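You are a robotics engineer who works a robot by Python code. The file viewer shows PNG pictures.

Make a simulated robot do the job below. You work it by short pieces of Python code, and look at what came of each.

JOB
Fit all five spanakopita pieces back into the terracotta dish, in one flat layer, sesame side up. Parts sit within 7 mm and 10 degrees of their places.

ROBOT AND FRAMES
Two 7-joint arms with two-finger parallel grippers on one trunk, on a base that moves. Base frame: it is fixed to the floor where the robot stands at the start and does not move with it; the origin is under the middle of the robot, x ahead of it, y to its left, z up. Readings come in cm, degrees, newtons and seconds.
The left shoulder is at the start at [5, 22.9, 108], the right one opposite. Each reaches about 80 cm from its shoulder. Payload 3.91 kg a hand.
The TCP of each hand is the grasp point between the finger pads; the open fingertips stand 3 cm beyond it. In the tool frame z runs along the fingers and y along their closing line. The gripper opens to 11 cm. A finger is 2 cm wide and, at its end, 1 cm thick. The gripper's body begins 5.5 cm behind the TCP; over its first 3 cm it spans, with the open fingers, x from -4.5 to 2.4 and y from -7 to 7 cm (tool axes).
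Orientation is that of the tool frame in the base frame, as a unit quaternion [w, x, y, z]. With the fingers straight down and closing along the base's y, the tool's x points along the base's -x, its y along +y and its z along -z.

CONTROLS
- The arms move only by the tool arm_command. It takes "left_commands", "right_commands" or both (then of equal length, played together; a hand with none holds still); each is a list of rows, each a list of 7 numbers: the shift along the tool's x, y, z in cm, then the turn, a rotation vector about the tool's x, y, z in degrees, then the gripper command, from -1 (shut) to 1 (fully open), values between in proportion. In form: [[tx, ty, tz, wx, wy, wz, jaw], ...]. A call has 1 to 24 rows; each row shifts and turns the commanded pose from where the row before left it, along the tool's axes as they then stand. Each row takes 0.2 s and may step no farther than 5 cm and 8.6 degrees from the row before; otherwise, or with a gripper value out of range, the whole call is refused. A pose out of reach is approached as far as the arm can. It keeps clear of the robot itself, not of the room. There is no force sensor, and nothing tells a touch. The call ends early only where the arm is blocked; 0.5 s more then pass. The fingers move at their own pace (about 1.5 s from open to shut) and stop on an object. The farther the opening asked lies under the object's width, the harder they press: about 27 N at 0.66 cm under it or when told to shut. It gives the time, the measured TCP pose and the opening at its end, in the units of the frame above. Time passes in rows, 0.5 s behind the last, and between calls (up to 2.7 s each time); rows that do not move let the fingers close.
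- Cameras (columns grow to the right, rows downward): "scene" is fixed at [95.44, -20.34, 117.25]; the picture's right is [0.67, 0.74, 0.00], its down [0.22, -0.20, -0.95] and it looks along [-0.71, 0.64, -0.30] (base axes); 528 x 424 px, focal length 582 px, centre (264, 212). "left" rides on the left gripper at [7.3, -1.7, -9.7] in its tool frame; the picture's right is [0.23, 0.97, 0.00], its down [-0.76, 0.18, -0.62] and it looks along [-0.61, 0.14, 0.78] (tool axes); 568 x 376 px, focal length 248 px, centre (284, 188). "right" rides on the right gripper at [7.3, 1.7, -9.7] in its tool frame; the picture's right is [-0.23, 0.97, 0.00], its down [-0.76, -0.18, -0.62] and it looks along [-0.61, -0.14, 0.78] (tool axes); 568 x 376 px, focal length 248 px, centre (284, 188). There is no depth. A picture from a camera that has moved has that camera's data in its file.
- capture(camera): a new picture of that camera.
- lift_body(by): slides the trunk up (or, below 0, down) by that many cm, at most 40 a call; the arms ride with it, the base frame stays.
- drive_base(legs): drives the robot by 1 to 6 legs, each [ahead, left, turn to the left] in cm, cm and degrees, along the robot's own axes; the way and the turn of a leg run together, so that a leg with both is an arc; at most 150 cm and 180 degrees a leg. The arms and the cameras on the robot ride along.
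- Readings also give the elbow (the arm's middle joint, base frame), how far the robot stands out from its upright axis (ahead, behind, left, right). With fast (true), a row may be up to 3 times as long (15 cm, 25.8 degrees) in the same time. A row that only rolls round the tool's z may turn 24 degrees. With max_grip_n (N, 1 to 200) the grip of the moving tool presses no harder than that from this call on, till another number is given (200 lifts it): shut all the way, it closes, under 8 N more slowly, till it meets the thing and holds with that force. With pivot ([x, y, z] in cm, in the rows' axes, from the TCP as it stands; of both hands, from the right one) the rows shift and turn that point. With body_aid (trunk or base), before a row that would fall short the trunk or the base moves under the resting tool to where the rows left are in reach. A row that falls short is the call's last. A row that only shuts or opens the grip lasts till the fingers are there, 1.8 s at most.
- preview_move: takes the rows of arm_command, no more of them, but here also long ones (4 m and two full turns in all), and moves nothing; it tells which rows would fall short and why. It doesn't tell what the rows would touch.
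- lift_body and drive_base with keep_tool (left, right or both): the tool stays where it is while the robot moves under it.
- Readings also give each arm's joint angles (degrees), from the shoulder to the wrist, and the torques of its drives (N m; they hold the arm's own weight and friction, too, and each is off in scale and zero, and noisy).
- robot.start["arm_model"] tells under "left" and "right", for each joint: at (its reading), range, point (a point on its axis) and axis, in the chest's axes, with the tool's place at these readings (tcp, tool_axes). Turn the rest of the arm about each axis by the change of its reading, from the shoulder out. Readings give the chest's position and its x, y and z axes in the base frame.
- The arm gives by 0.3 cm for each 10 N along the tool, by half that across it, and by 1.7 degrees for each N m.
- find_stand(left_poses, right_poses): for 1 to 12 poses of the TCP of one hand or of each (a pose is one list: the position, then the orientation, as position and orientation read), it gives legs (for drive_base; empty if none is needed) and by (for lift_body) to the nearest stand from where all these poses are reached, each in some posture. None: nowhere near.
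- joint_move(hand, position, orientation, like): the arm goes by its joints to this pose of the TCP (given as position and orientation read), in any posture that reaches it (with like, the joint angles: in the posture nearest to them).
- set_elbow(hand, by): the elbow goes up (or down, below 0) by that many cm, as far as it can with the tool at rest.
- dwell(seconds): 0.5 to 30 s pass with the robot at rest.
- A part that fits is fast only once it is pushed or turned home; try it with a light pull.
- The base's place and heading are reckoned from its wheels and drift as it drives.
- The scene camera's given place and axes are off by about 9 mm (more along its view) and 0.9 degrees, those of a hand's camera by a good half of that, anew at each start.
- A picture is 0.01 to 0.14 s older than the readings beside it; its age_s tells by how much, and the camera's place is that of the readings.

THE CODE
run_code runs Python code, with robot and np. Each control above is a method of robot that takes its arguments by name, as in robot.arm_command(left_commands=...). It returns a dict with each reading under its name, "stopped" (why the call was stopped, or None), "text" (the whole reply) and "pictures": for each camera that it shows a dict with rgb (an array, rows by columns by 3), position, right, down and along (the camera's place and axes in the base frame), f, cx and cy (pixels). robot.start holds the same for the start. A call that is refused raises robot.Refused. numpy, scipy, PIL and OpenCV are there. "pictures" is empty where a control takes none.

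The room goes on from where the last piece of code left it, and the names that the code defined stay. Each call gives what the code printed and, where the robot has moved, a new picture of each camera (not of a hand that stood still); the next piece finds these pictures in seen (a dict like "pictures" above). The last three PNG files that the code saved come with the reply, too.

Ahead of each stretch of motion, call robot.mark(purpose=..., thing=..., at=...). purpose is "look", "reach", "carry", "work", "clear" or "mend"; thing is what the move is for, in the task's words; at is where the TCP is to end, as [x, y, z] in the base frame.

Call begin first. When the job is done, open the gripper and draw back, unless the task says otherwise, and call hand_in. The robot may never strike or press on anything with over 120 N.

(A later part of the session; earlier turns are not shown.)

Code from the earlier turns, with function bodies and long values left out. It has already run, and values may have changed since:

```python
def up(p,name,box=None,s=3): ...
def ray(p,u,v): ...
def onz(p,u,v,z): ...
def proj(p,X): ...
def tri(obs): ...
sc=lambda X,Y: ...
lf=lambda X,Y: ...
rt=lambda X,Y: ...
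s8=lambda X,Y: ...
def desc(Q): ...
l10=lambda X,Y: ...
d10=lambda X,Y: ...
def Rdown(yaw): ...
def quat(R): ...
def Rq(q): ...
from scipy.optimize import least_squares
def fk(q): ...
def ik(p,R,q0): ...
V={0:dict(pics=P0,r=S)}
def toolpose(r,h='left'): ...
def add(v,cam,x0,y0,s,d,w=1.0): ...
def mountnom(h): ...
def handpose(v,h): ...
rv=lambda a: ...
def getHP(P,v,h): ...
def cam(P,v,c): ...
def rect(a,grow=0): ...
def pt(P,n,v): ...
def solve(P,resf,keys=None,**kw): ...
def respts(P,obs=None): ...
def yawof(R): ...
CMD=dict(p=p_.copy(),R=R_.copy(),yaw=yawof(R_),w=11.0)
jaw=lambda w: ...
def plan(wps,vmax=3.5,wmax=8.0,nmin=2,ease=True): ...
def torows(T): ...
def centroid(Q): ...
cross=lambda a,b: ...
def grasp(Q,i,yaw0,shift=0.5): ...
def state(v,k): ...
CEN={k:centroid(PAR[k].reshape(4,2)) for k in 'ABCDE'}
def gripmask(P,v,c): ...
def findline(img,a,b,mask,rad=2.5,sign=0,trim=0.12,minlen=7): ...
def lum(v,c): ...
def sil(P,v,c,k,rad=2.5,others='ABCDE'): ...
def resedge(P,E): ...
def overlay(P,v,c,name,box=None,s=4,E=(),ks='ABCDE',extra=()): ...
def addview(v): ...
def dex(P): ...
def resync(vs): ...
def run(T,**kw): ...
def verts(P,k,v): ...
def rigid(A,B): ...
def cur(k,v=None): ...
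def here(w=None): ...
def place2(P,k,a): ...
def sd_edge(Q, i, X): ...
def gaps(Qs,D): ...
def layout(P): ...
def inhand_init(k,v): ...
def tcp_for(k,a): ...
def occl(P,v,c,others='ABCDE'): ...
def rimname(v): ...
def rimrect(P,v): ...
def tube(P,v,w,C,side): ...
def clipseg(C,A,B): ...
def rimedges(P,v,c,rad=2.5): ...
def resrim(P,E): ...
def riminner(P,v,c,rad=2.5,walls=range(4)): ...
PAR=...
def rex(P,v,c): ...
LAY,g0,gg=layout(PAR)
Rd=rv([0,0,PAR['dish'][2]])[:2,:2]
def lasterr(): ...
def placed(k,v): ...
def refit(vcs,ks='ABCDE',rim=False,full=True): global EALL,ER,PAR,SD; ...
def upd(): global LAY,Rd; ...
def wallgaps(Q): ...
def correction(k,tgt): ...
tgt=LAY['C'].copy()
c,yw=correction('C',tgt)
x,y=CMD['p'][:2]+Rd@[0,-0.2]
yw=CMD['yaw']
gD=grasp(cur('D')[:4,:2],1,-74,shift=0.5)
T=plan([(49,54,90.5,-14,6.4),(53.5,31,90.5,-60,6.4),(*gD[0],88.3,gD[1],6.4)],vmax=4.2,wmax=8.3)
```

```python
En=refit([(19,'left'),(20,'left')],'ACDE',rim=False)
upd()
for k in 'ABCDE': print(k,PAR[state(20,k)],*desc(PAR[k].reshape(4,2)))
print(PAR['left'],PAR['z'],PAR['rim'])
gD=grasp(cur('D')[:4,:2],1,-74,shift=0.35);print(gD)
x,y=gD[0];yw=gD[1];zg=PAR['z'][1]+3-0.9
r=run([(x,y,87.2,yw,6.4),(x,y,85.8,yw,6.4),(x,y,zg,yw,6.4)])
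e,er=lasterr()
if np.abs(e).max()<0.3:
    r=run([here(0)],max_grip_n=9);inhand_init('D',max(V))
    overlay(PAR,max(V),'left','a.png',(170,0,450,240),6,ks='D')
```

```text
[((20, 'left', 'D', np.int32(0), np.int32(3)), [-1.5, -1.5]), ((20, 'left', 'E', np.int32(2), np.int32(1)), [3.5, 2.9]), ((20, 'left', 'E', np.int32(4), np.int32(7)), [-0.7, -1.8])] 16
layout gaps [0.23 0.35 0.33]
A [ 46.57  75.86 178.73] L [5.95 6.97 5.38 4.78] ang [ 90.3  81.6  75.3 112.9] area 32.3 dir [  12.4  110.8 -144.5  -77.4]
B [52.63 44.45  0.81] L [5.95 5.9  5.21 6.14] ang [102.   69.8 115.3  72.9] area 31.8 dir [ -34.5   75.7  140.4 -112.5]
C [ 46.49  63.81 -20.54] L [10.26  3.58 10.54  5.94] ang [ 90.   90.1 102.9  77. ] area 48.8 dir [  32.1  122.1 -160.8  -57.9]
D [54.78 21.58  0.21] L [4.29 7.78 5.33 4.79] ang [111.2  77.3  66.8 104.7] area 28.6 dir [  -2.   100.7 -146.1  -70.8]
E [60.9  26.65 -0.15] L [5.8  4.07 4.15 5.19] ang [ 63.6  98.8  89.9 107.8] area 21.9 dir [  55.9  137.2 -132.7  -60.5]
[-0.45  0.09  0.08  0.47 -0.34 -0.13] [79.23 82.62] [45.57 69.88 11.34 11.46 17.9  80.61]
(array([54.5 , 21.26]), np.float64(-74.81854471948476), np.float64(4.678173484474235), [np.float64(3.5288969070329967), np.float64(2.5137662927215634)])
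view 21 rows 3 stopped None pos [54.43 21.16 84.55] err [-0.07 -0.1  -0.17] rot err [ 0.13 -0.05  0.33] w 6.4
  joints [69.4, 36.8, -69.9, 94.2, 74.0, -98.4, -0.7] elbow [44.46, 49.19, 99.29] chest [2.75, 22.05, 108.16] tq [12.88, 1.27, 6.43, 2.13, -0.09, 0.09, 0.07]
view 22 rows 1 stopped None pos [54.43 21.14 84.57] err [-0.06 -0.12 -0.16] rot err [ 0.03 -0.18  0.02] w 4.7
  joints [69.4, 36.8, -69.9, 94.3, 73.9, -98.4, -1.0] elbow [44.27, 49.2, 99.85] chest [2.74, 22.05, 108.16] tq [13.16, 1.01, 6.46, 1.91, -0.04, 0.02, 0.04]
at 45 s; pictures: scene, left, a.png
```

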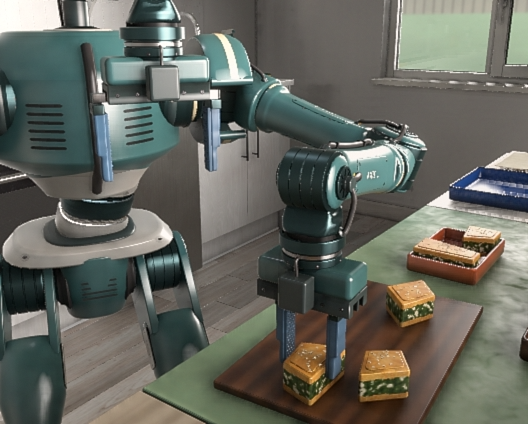

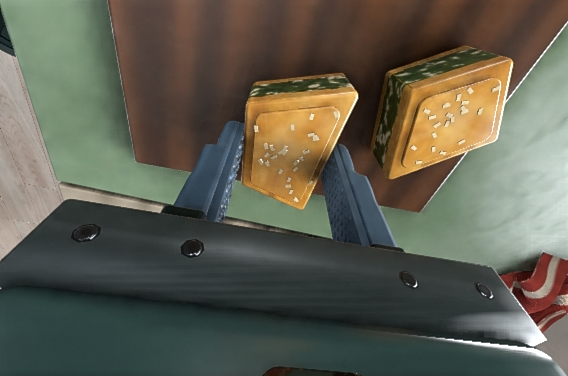

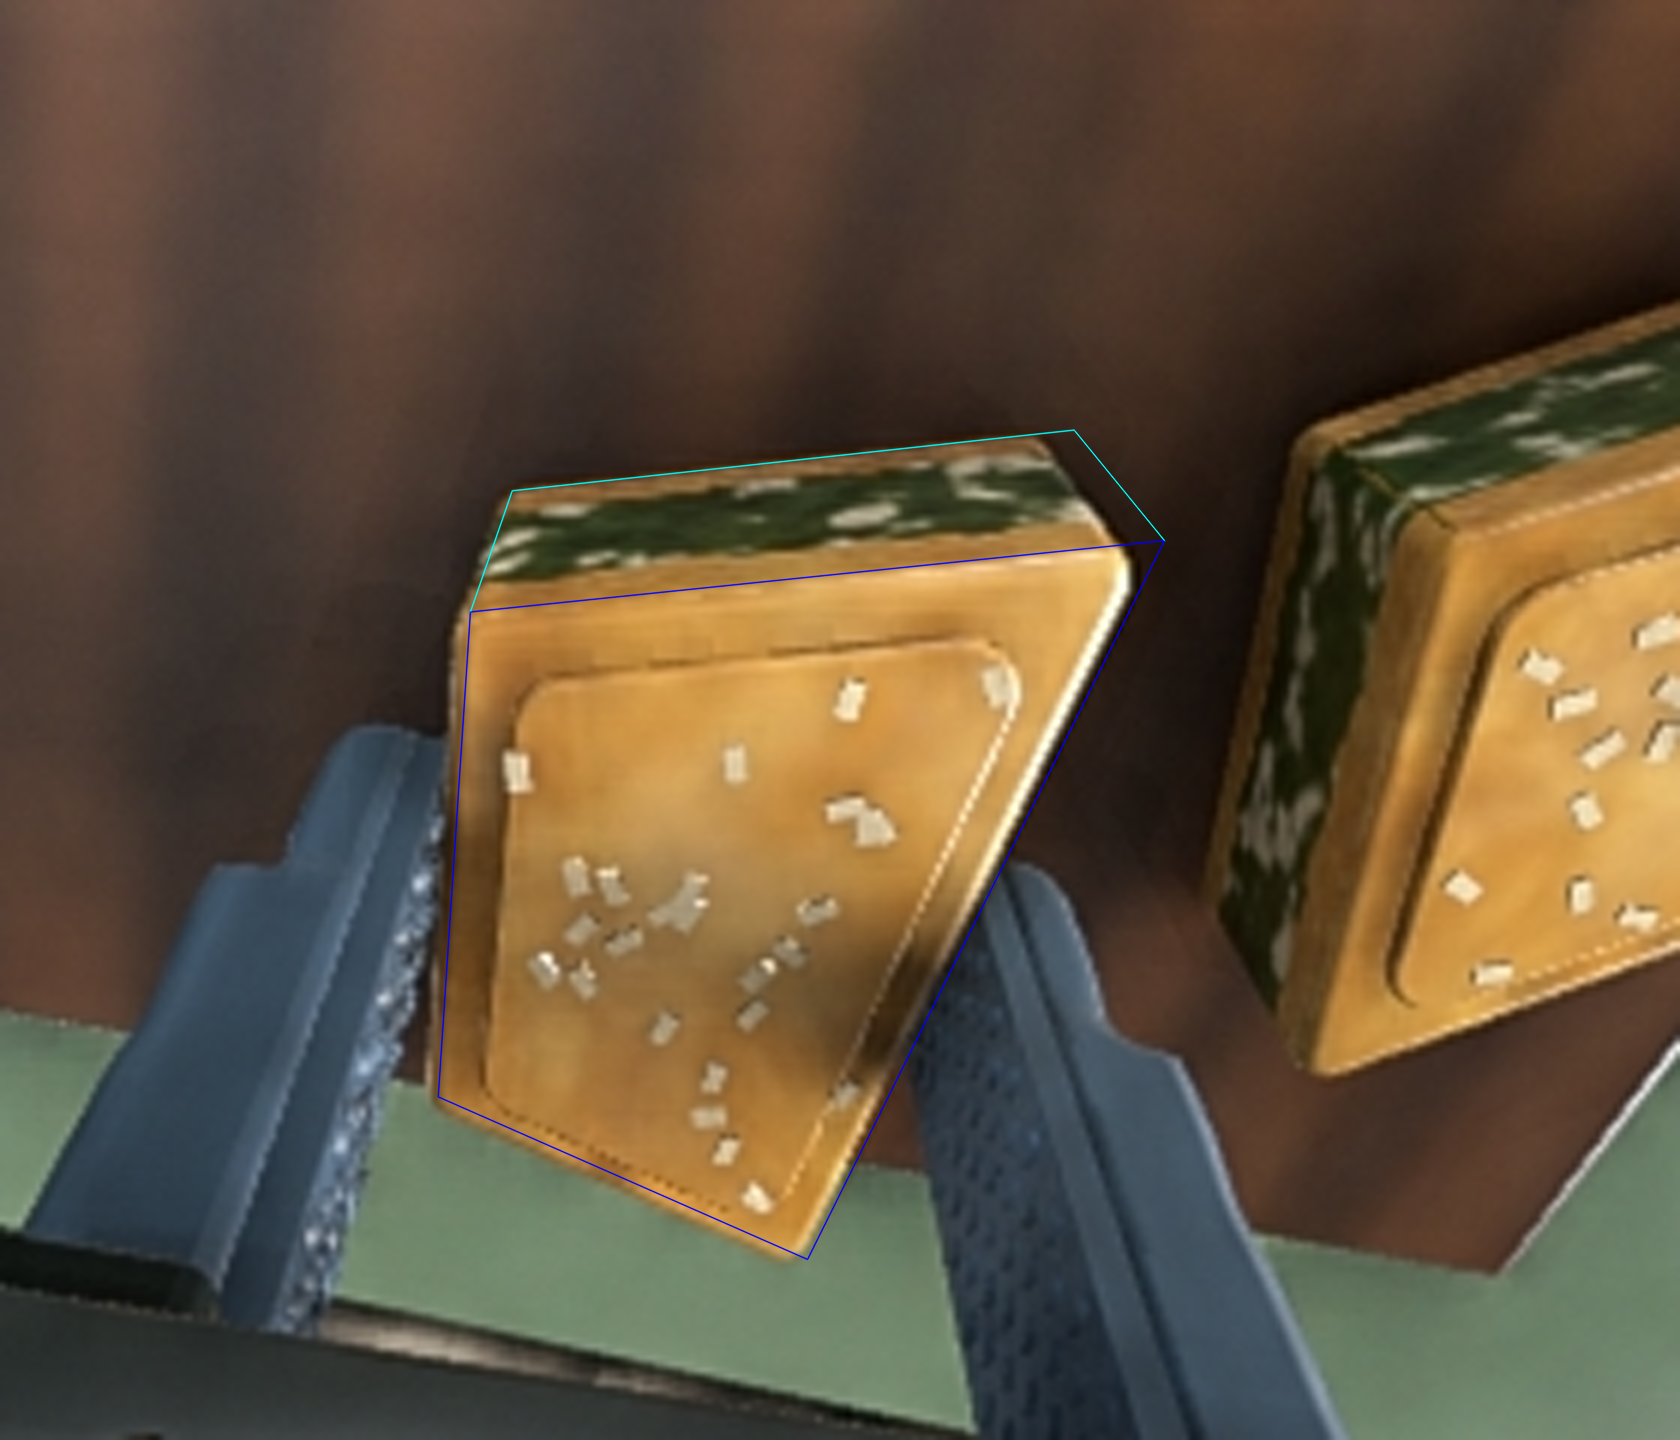

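```python
En=refit([(21,'left'),(22,'left')],'DE');En=refit([(21,'left'),(22,'left')],'DE',full=False);upd()
def relayout(free,wall=0.29,show=True):
    D=rect(PAR['dish']);fixed={k:place2(PAR,k,PAR['d'+k]) for k in 'ABCDE' if k not in free}
    def Qs(x): return dict(fixed,**{k:place2(PAR,k,x[3*i:3*i+3]) for i,k in enumerate(free)})
    def f(x):
        g=gaps(Qs(x),D)
        return np.concatenate([(v-wall)*(1.0 if n[0]=='B' else 2.0) if 'w' in n else v-0.36 for n,v in g.items()])
    x=least_squares(f,np.concatenate([LAY[k] for k in free])).x
    if show: print({n:np.round(v,2).tolist() for n,v in gaps(Qs(x),D).items()})
    return {k:x[3*i:3*i+3] for i,k in enumerate(free)}
L2=relayout('BDE');print(L2,LAY,PAR['hD'])
c,yw=tcp_for('D',L2['D']);print(c,yw)
robot.mark(purpose="carry",thing="spanakopita piece (tapered side piece)",at=[float(c[0]),float(c[1]),84.1])
x,y=CMD['p'][:2]
T=plan([(x,y,88.4,CMD['yaw'],0),(53.9,27,90.8,CMD['yaw'],0),(49.6,62,90.9,yw,0),(*c,89.6,yw,0),(*c,88.3,yw,0)],vmax=3.4)
print(T[:,:3].T)
r=run(T)
overlay(PAR,23,'left','a.png',(130,0,450,240),5,ks='ACD',extra=dex(PAR))
overlay(PAR,23,'scene','b.png',(395,200,528,295),11,ks='D',extra=dex(PAR)[:1])
```

```text
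[((21, 'left', 'D', np.int32(1), np.int32(0)), [-1.8, -1.1]), ((22, 'left', 'D', np.int32(2), np.int32(1)), [-2.3, -1.5])] 10
[((22, 'left', 'E', np.int32(4), np.int32(7)), [-2.3, -2.6])] 14
layout gaps [0.23 0.35 0.33]
{'CB': [0.26, 0.33], 'CD': [0.35, 0.34], 'BD': [0.33, 0.35], 'BE': [0.31, 0.29], 'DA': [0.35, 0.32], 'AE': [0.29, 0.33], 'Cw0': [0.25, 0.3], 'Cw1': [0.32, 0.34], 'Cw3': [0.31, 0.33], 'Dw1': [0.29, 0.28], 'Aw1': [0.29, 0.29], 'Aw2': [0.23, 0.21], 'Ew2': [0.28, 0.28], 'Ew3': [0.28, 0.28], 'Bw3': [0.27, 0.26]}
{'B': array([43.21, 69.57, 33.8 ]), 'D': array([48.93, 69.69,  0.55]), 'E': array([41.84, 75.22, 54.05])} {'A': array([ 46.56,  75.73, 178.98]), 'B': array([43.27, 69.58, 33.63]), 'C': array([ 46.48,  63.89, -20.54]), 'D': array([48.89, 69.66,  0.47]), 'E': array([41.89, 75.16, 54.01])} [-0.29  0.35 -1.94  0.07  0.02 75.  ]
[48.67 69.32] -74.45120356198053
[[54.5  54.43 54.13 53.79 53.43 53.06 52.67 52.28 51.89 51.49 51.09 50.68 50.28 49.88 49.48 49.08 48.69 48.67]
 [21.26 21.89 24.83 27.99 31.17 34.35 37.53 40.71 43.89 47.07 50.25 53.42 56.6  59.78 62.96 66.13 69.18 69.32]
 [86.32 89.29 90.49 90.81 90.83 90.85 90.86 90.87 90.88 90.89 90.89 90.9  90.9  90.9  90.88 90.64 89.85 88.3 ]]
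view 23 rows 18 stopped None pos [48.62 69.42 88.22] err [-0.05  0.09 -0.08] rot err [0.23 0.16 0.08] w 4.67
  joints [65.0, 108.7, -74.9, 97.6, 96.5, -80.6, -64.5] elbow [18.94, 72.29, 111.89] chest [2.71, 22.1, 108.14] tq [1.79, 5.39, 7.09, -0.3, -0.16, -0.03, 0.09]
at 49 s; pictures: scene, left, a.png, b.png
```

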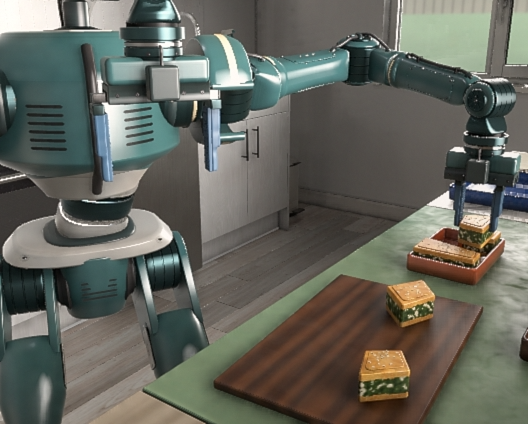

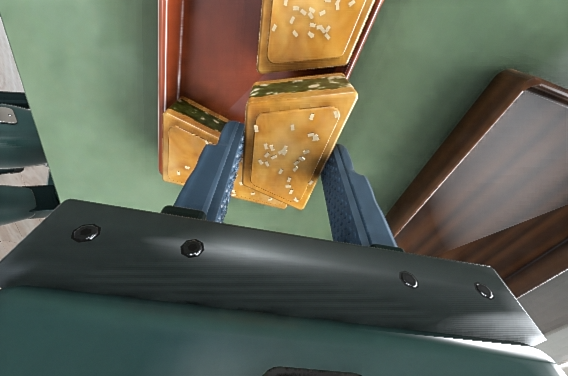

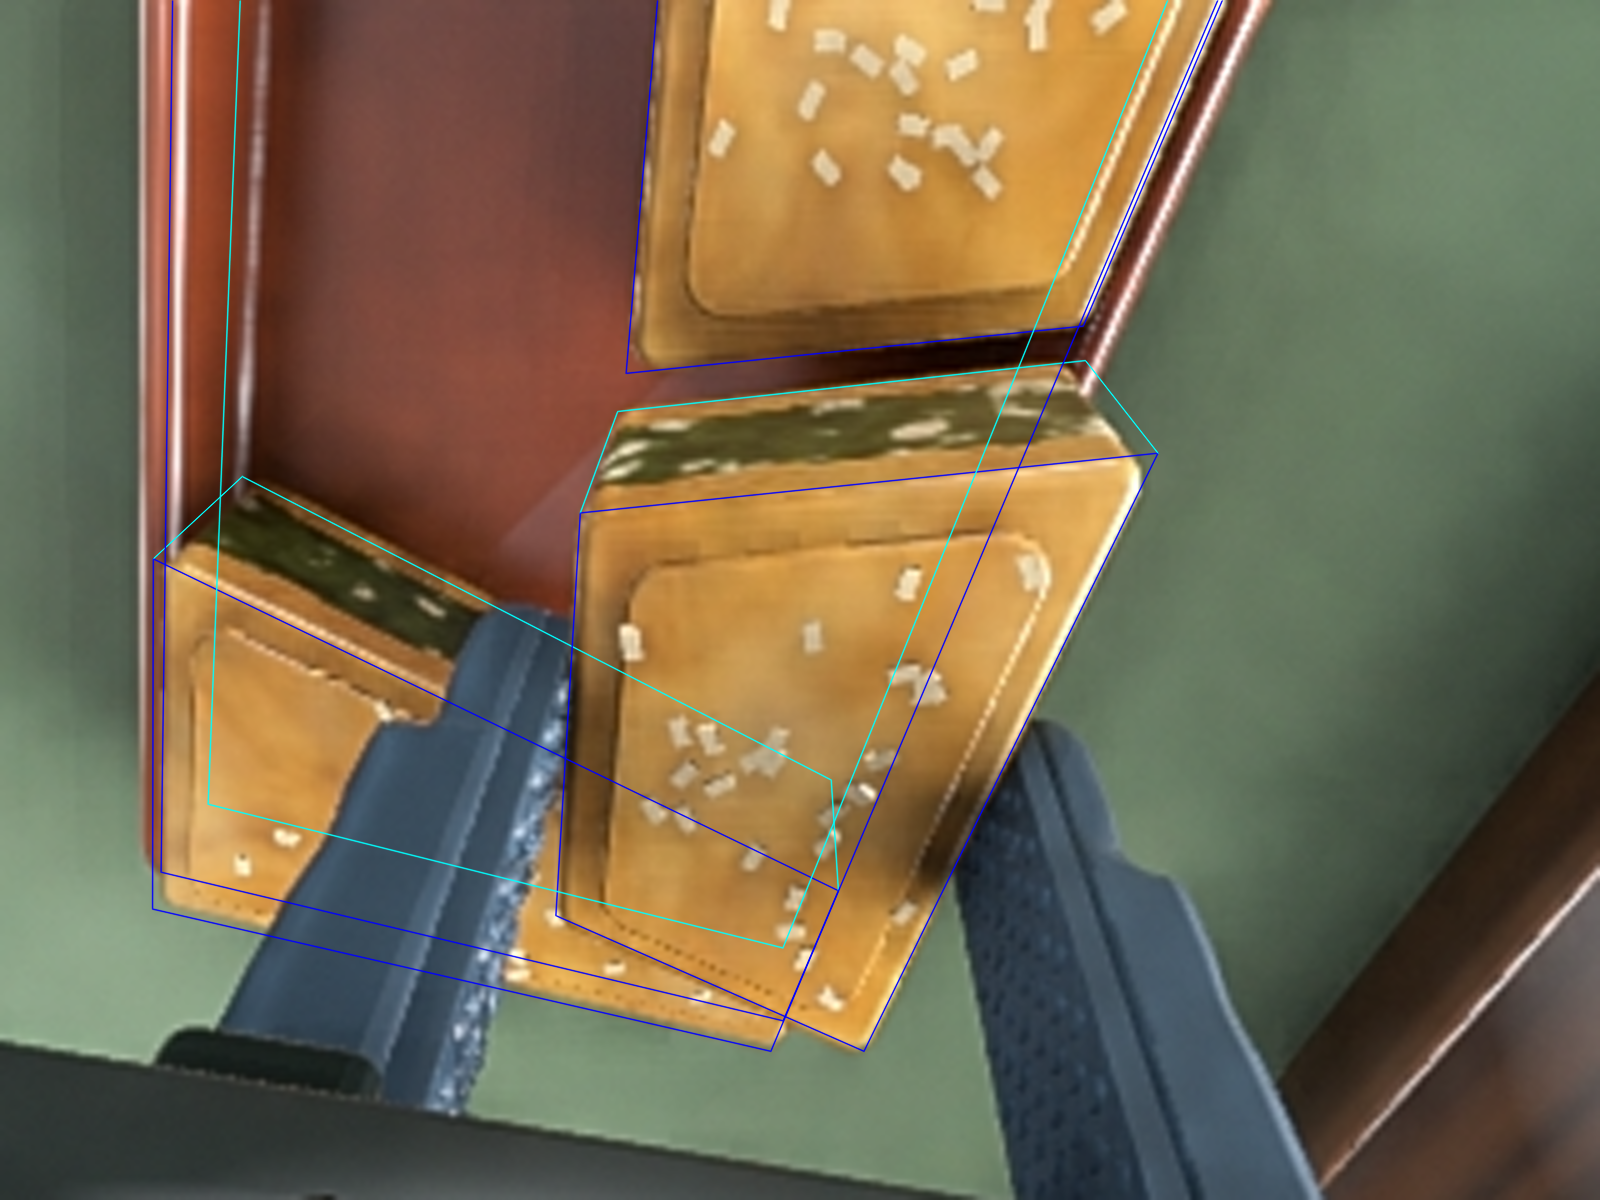

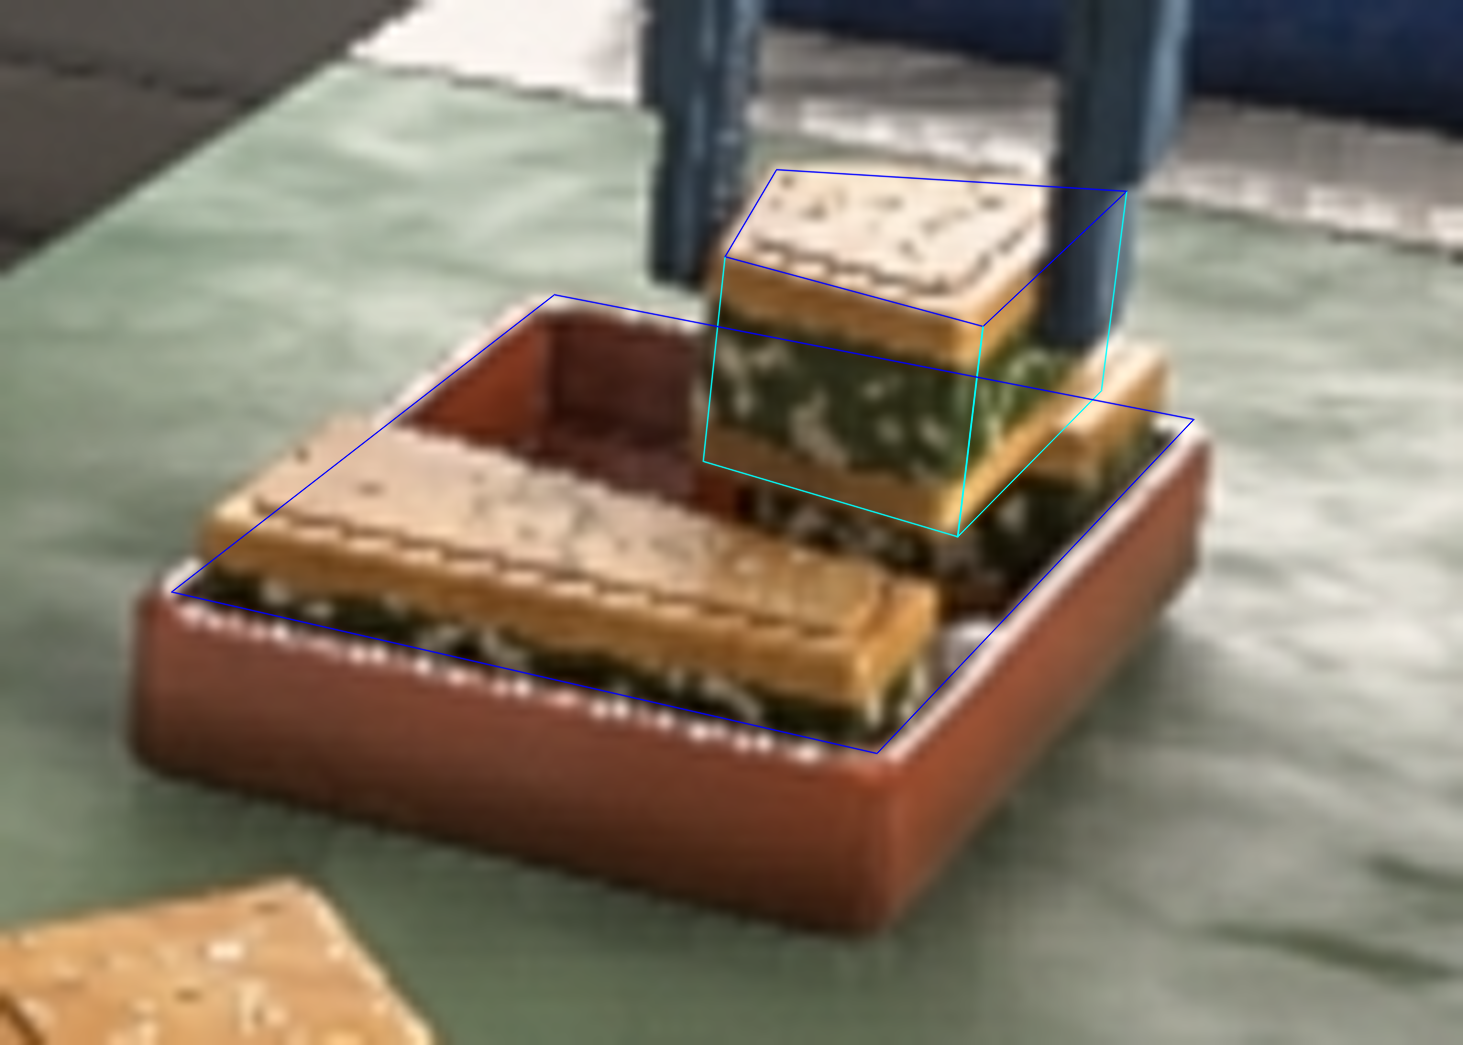

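```python
En=refit([(23,'left')],'ACD',rim=True);upd()
print(PAR['n23left'],PAR['hD'])
L2=relayout('BDE')
c,yw=correction('D',L2['D'])
c=CMD['p'][:2]+0.6*(c-CMD['p'][:2])
zf=PAR['dish'][6]+PAR['z'][1]-PAR['z'][0]-PAR['hD'][2];print(c,yw,zf)
def nowgaps(k):
    Qs={j:place2(PAR,j,PAR['d'+j] if 'd'+j in PAR else L2[j]) for j in 'ABCDE'};Qs[k]=cur(k)[4:,:2]
    print({n:np.round(v,2).tolist() for n,v in gaps(Qs,rect(PAR['dish'])).items() if k in n[:2]},'bottom z',cur(k)[4:,2])
nowgaps('D')
```

```text
[] 9
[((23, 'left', 'rim', 1, 1), [0.2, 0.1]), ((23, 'left', 'rim', 3, 1), [-0.2, 0.0])]
layout gaps [0.22 0.36 0.33]
[-0.02 -0.02  0.06 -0.04  0.01  0.02] [-0.3   0.36 -1.94  0.07  0.02 75.01]
{'CB': [0.23, 0.31], 'CD': [0.33, 0.31], 'BD': [0.32, 0.34], 'BE': [0.28, 0.26], 'DA': [0.33, 0.29], 'AE': [0.28, 0.32], 'Cw0': [0.3, 0.35], 'Cw1': [0.32, 0.33], 'Cw3': [0.31, 0.34], 'Dw1': [0.28, 0.27], 'Aw1': [0.29, 0.29], 'Aw2': [0.23, 0.2], 'Ew2': [0.27, 0.27], 'Ew3': [0.28, 0.28], 'Bw3': [0.26, 0.26]}
now [48.85 69.79  0.65] tgt [48.95 69.72  0.55] shift [ 0.09 -0.07] dyaw -0.10652402565253283 wall gaps now [4.32 0.35 5.24 5.67] then [4.23 0.27 5.33 5.75]
[48.73 69.28] -74.55772758763307 84.06036759557168
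{'CD': [0.39, 0.38], 'BD': [0.25, 0.28], 'DA': [0.22, 0.17], 'Dw1': [0.35, 0.36]} bottom z [82.95 82.94 82.98 82.97]
at 49 s; pictures: none, as the robot has not moved
```

```python
r=run([(*c,88.0,yw,0),(*c,87.5,yw,0),(*c,86.8,yw,0),(*c,86.0,yw,0),(*c,85.2,yw,0),(*c,84.5,yw,0),(*c,84.08,yw,0)])
nowgaps('D')
overlay(PAR,24,'left','a.png',(130,0,450,240),5,ks='ACD',extra=dex(PAR)[:1])
up(V[24]['pics']['scene'],'b.png',(395,200,528,295),11)
```

```text
view 24 rows 7 stopped None pos [48.72 69.27 84.12] err [-0.01 -0.01  0.04] rot err [0.29 0.18 0.24] w 4.67
  joints [62.6, 106.8, -80.1, 96.9, 95.6, -73.1, -64.0] elbow [20.25, 72.01, 111.56] chest [2.7, 22.09, 108.15] tq [2.21, 6.6, 6.49, -0.23, -0.07, 0.07, 0.08]
{'CD': [0.28, 0.28], 'BD': [0.32, 0.35], 'DA': [0.38, 0.33], 'Dw1': [0.26, 0.27]} bottom z [78.79 78.78 78.83 78.82]
at 51 s; pictures: scene, left, a.png, b.png
```

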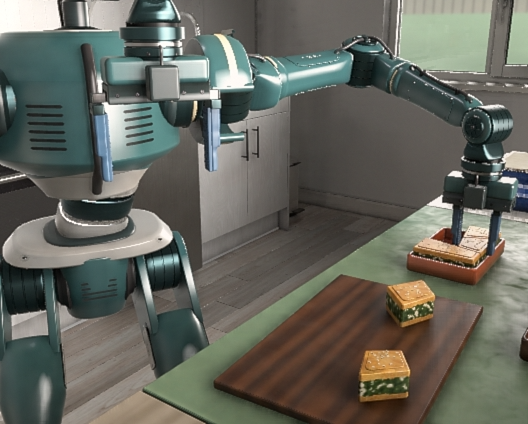

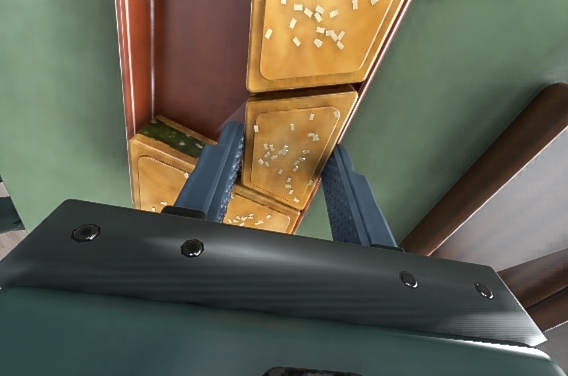

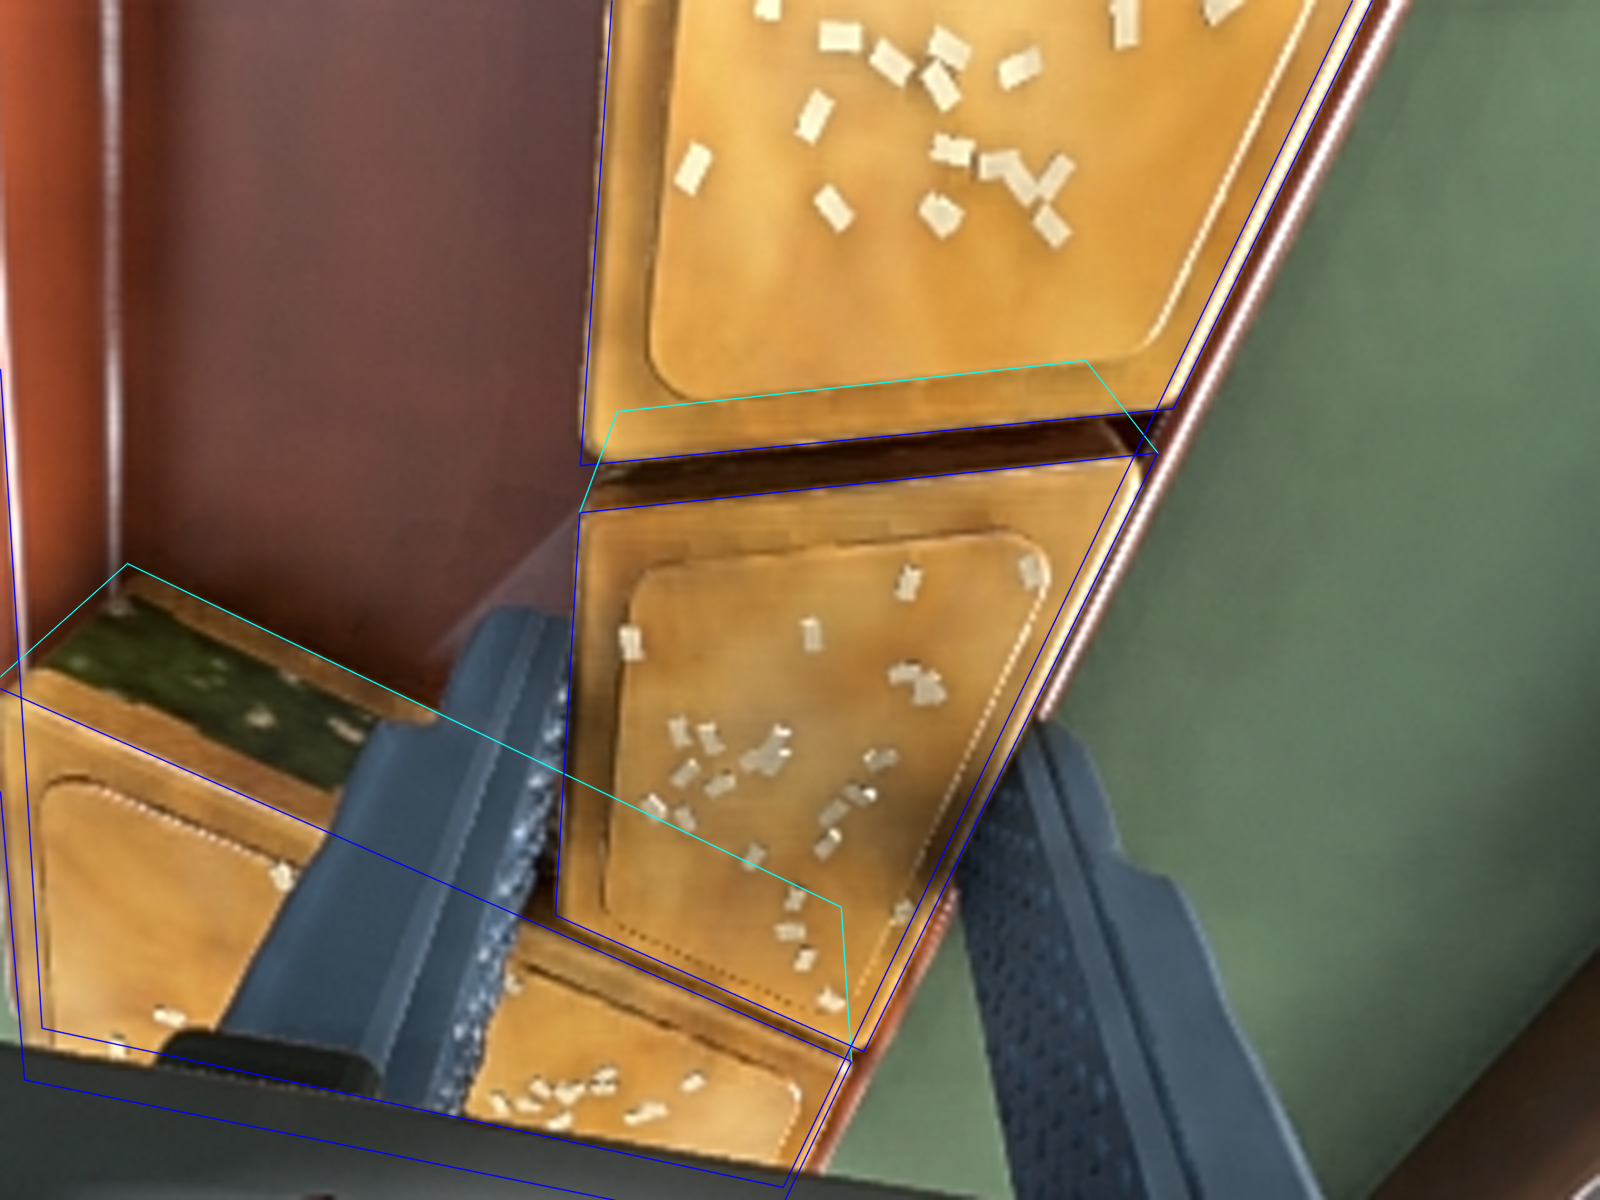

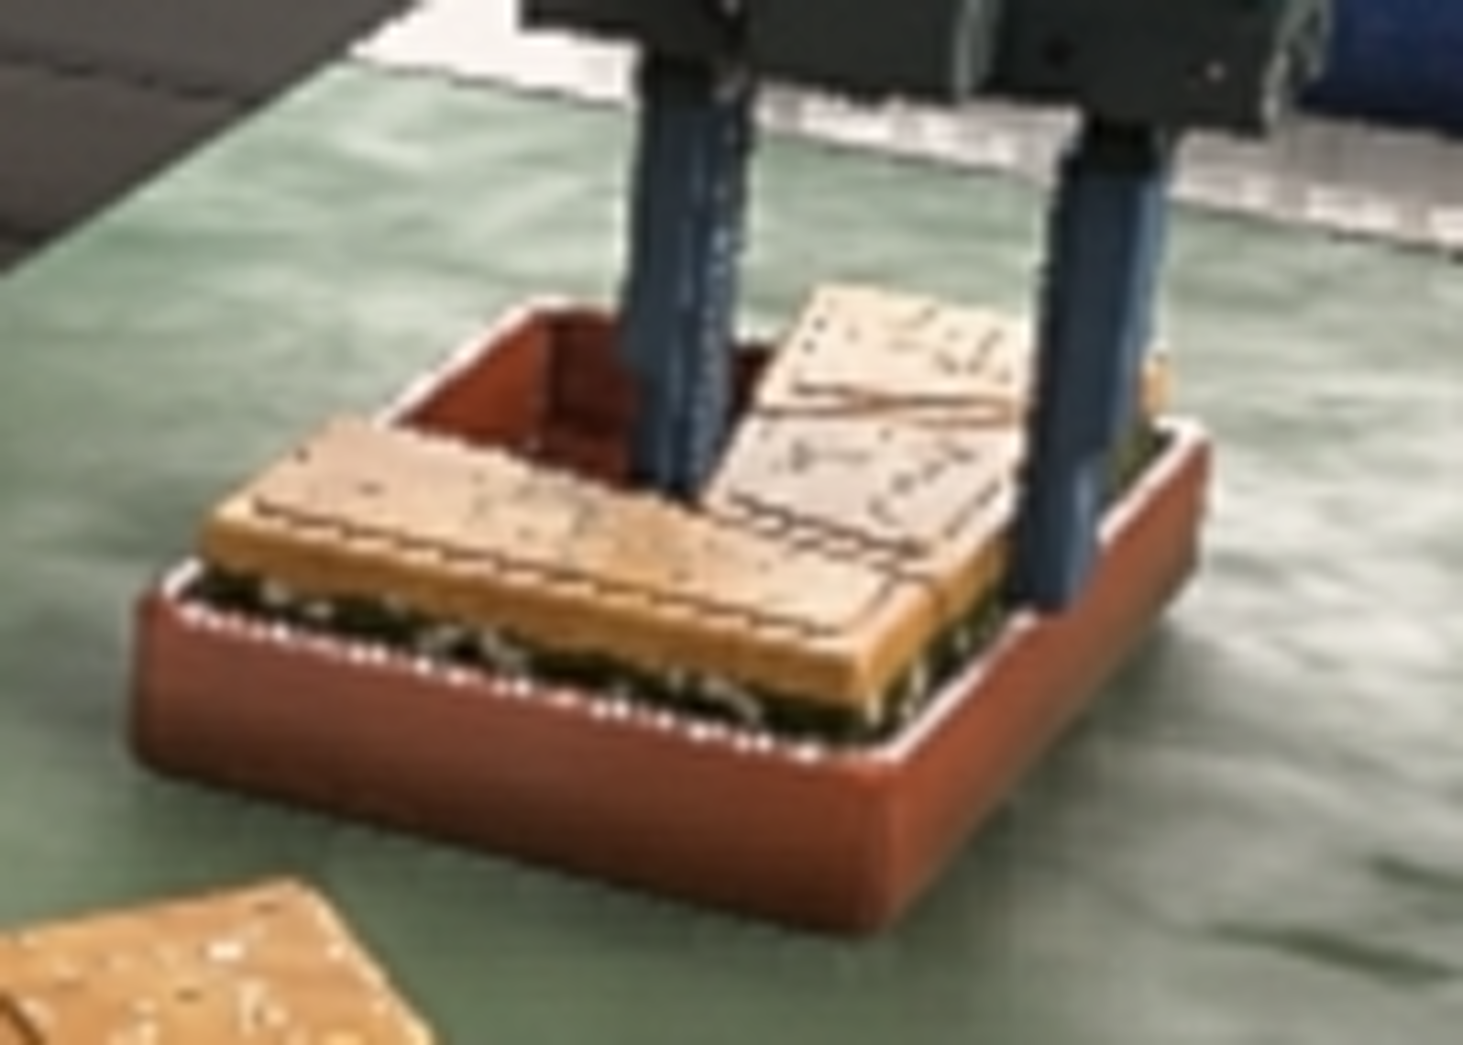

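```python
x,y=CMD['p'][:2];yw=CMD['yaw']
gE=grasp(cur('E')[:4,:2],1,-51,shift=0.75);print(gE)
robot.mark(purpose="clear",thing="spanakopita piece (tapered side piece)",at=[float(x),float(y),87.5])
r=run([(x,y,84.1,yw,5.8),(x,y,85.3,yw,5.8),(x,y,87.5,yw,5.8)])
placed('D',25)
robot.mark(purpose="reach",thing="spanakopita piece (small corner piece)",at=[float(gE[0][0]),float(gE[0][1]),84.75])
T=plan([(51,60,90.2,-70,6.8),(58.3,35,90.2,-56,6.8),(*gE[0],88.3,gE[1],6.8)],vmax=4.2,wmax=8.3);T[:,4]=6.8
print(robot.preview_move(left_commands=torows(T))['text'])
r=run(T)
overlay(PAR,25,'left','a.png',(130,0,450,240),5,ks='ACD',extra=dex(PAR)[:1])
overlay(PAR,26,'left','b.png',(170,0,450,240),5,ks='E')
```

```text
(array([60.32, 27.35]), np.float64(-51.615913039763), np.float64(4.915423077823443), [np.float64(2.081517519472444), np.float64(1.3666829375095157)])
view 25 rows 3 stopped None pos [48.64 69.21 87.47] err [-0.09 -0.07 -0.03] rot err [-0.08 -0.25  0.14] w 5.79
  joints [63.7, 108.6, -75.3, 97.6, 96.8, -78.5, -64.5] elbow [19.29, 72.36, 112.14] chest [2.71, 22.09, 108.14] tq [1.87, 5.46, 6.31, -0.78, -0.07, 0.03, 0.03]
every row is in reach
view 26 rows 12 stopped None pos [60.33 27.28 88.2 ] err [ 0.02 -0.07 -0.1 ] rot err [0.22 0.38 0.24] w 6.76
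  joints [74.3, 42.4, -67.6, 85.7, 77.6, -101.0, 8.9] elbow [44.12, 51.85, 102.3] chest [2.74, 22.14, 107.86] tq [12.92, 1.58, 6.55, 1.77, -0.12, 0.12, 0.08]
at 55 s; pictures: scene, left, a.png, b.png
```

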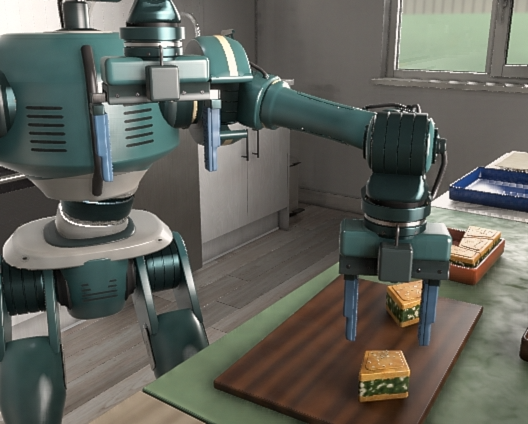

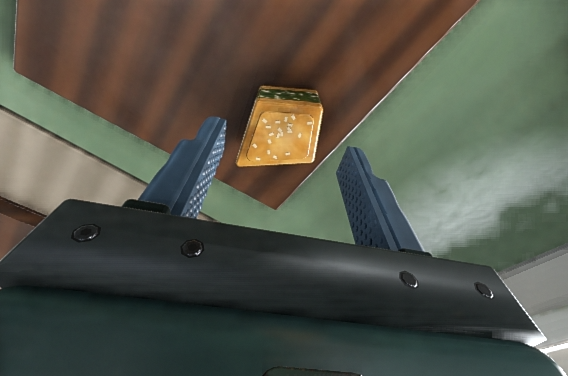

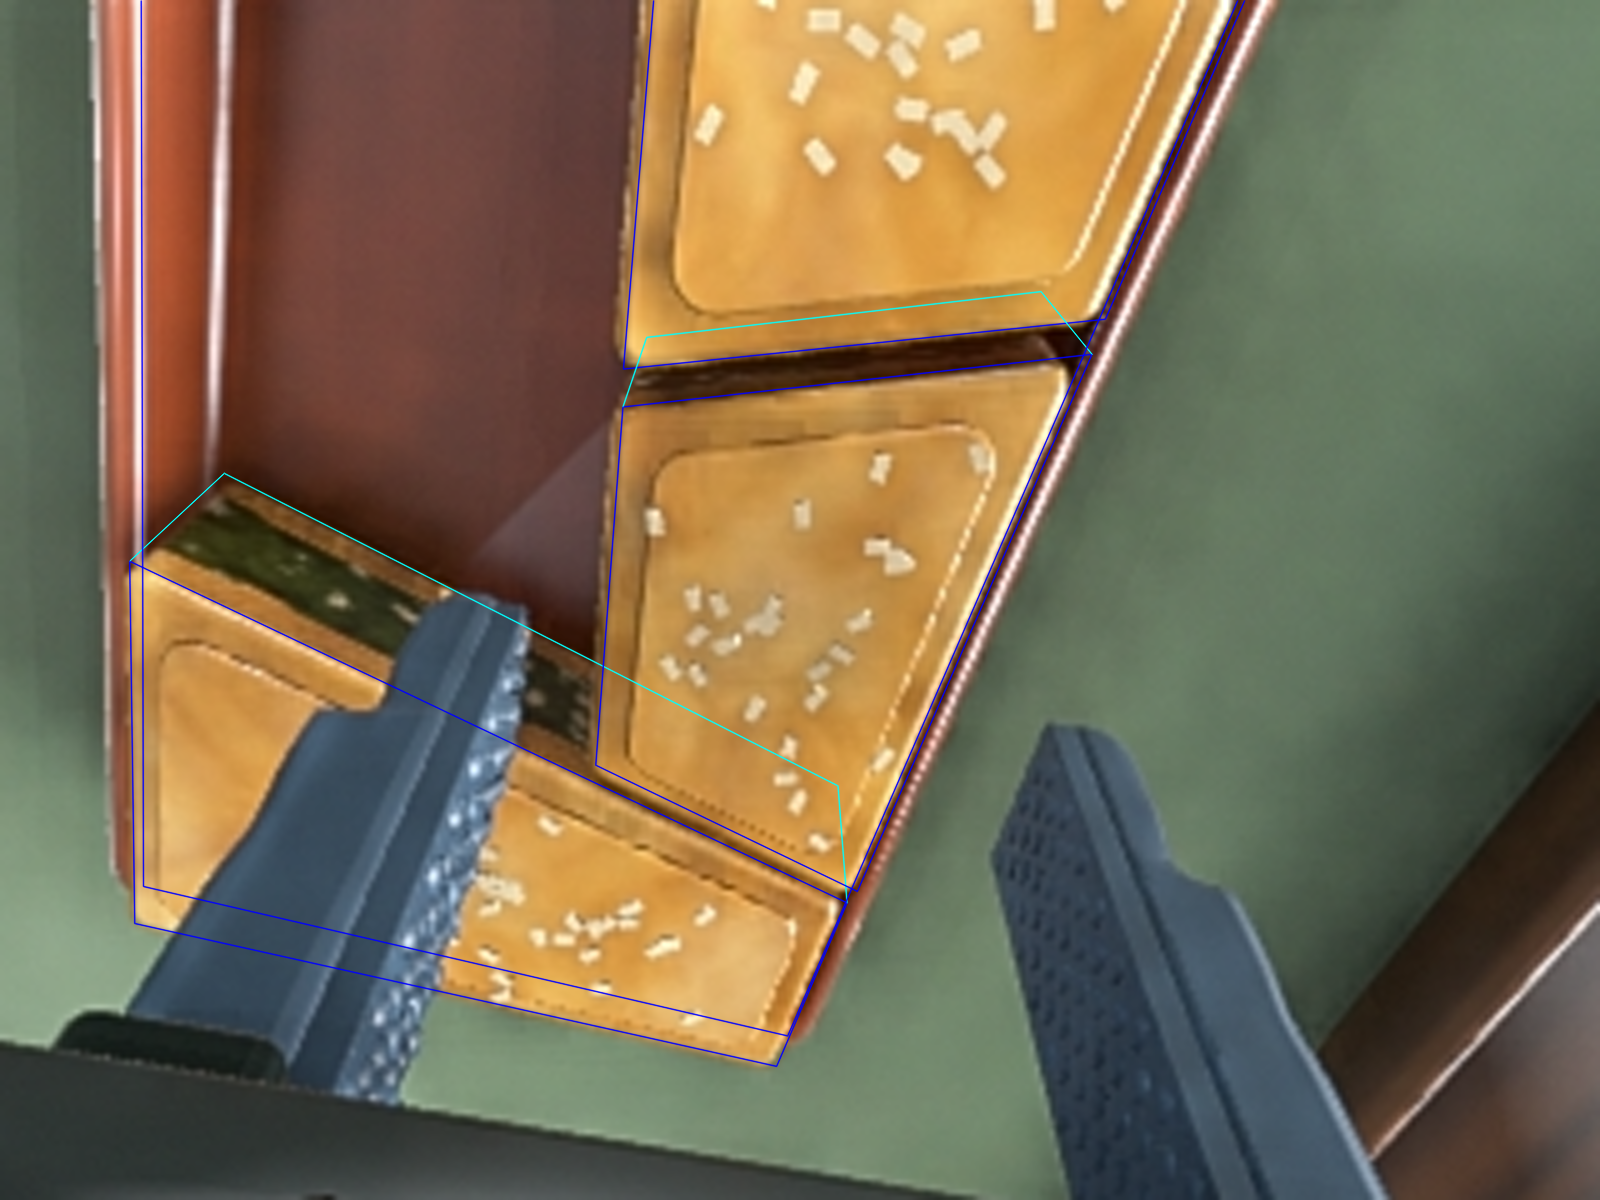

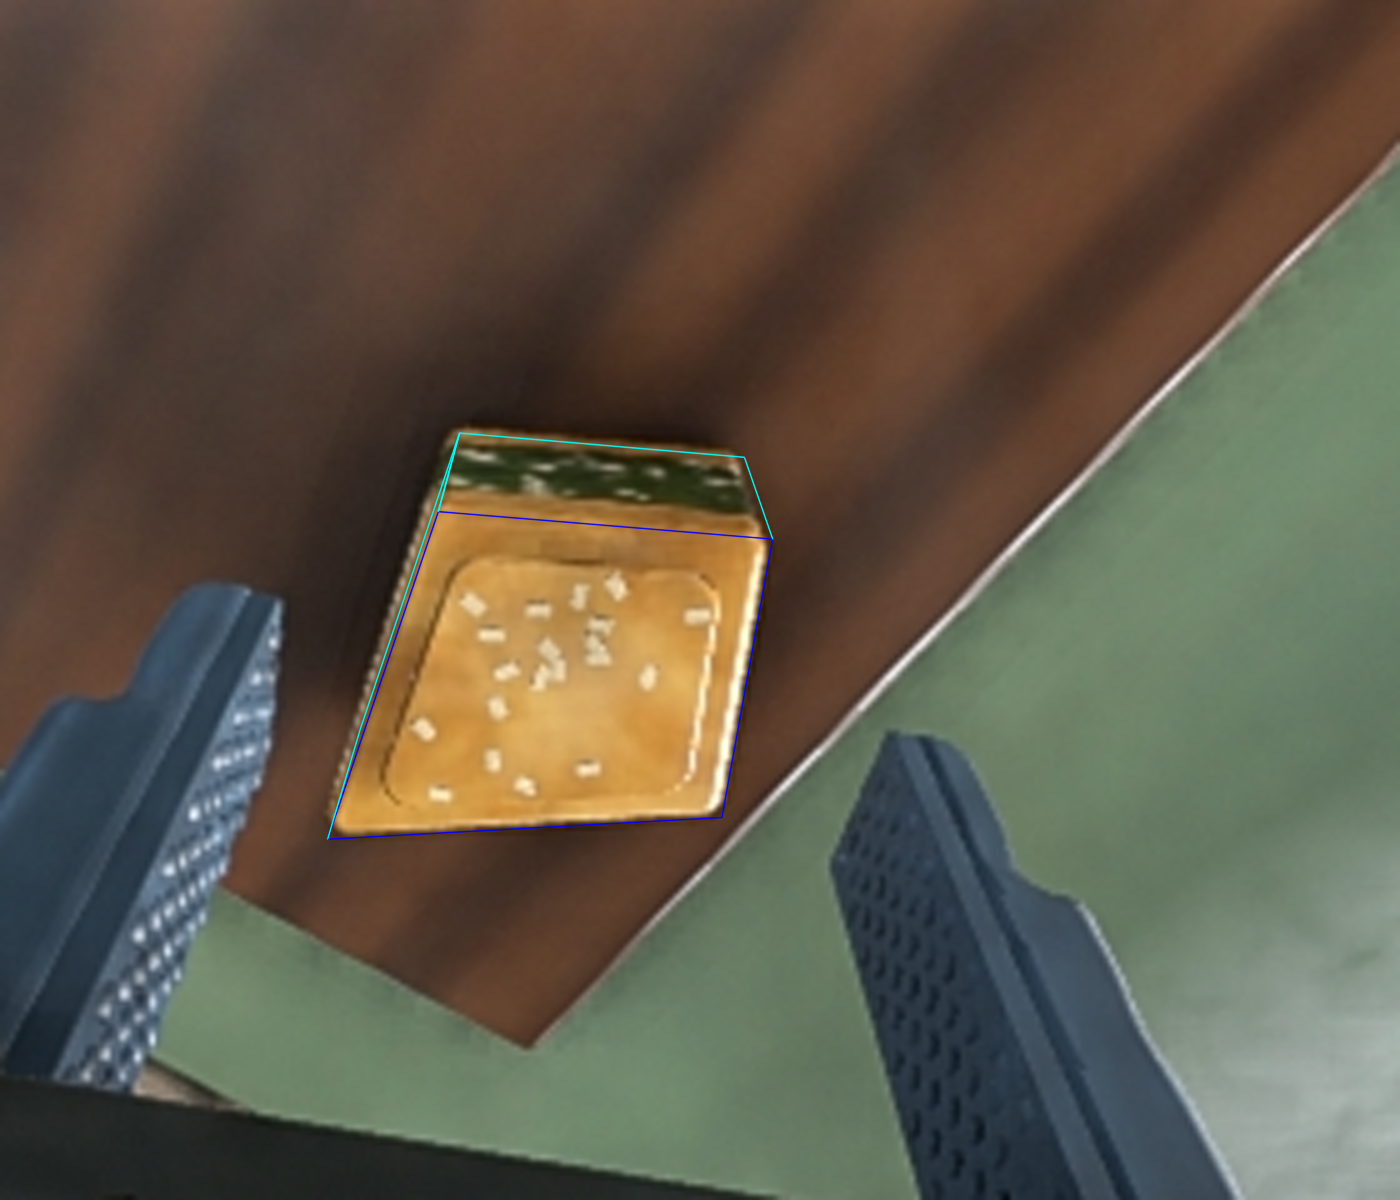

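```python
En=refit([(25,'left'),(26,'left')],'ACDE',rim=True);upd()
gE=grasp(cur('E')[:4,:2],1,-51,shift=0.7);print(gE,*desc(PAR['E'].reshape(4,2)))
x,y=gE[0];yw=gE[1];zg=PAR['z'][1]+3-0.82
r=run([(x,y,87.2,yw,6.8),(x,y,85.8,yw,6.8),(x,y,zg,yw,6.8)])
e,er=lasterr()
if np.abs(e).max()<0.3:
    r=run([here(0)],max_grip_n=9);inhand_init('E',max(V))
    overlay(PAR,max(V),'left','a.png',(170,0,450,240),6,ks='E')
```

```text
[((25, 'left', 'C', np.int32(0), np.int32(3)), [1.6, 0.9]), ((25, 'left', 'D', np.int32(0), np.int32(3)), [-3.4, -3.4]), ((25, 'left', 'D', np.int32(2), np.int32(1)), [1.4, 1.7]), ((26, 'left', 'E', np.int32(4), np.int32(7)), [-1.4, -1.5])] 11
[((25, 'left', 'rim', 1, 1), [-0.7, -1.0]), ((25, 'left', 'rim', 3, 1), [1.1, 1.7])]
layout gaps [0.21 0.36 0.33]
(array([60.33, 27.31]), np.float64(-51.603033013789), np.float64(4.938743851459189), [np.float64(2.029265165419333), np.float64(1.4152004439523185)]) L [5.78 4.08 4.17 5.18] ang [ 64.1  98.6  90.  107.4] area 22.0 dir [  55.8  137.2 -132.7  -60.1]
view 27 rows 3 stopped None pos [60.35 27.33 84.67] err [ 0.02  0.02 -0.13] rot err [0.15 0.31 0.23] w 6.76
  joints [71.1, 42.5, -69.6, 85.2, 75.7, -96.2, 8.4] elbow [43.78, 52.0, 100.78] chest [2.72, 21.98, 108.09] tq [13.07, 0.79, 6.41, 1.46, -0.14, 0.1, 0.0]
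view 28 rows 1 stopped None pos [60.36 27.32 84.71] err [ 0.03  0.01 -0.09] rot err [0.14 0.31 0.23] w 4.97
  joints [71.2, 42.5, -69.6, 85.2, 75.7, -96.3, 8.4] elbow [43.78, 52.0, 100.78] chest [2.72, 21.98, 108.09] tq [13.57, 1.33, 6.34, 1.63, -0.01, 0.03, 0.03]
at 58 s; pictures: scene, left, a.png
```

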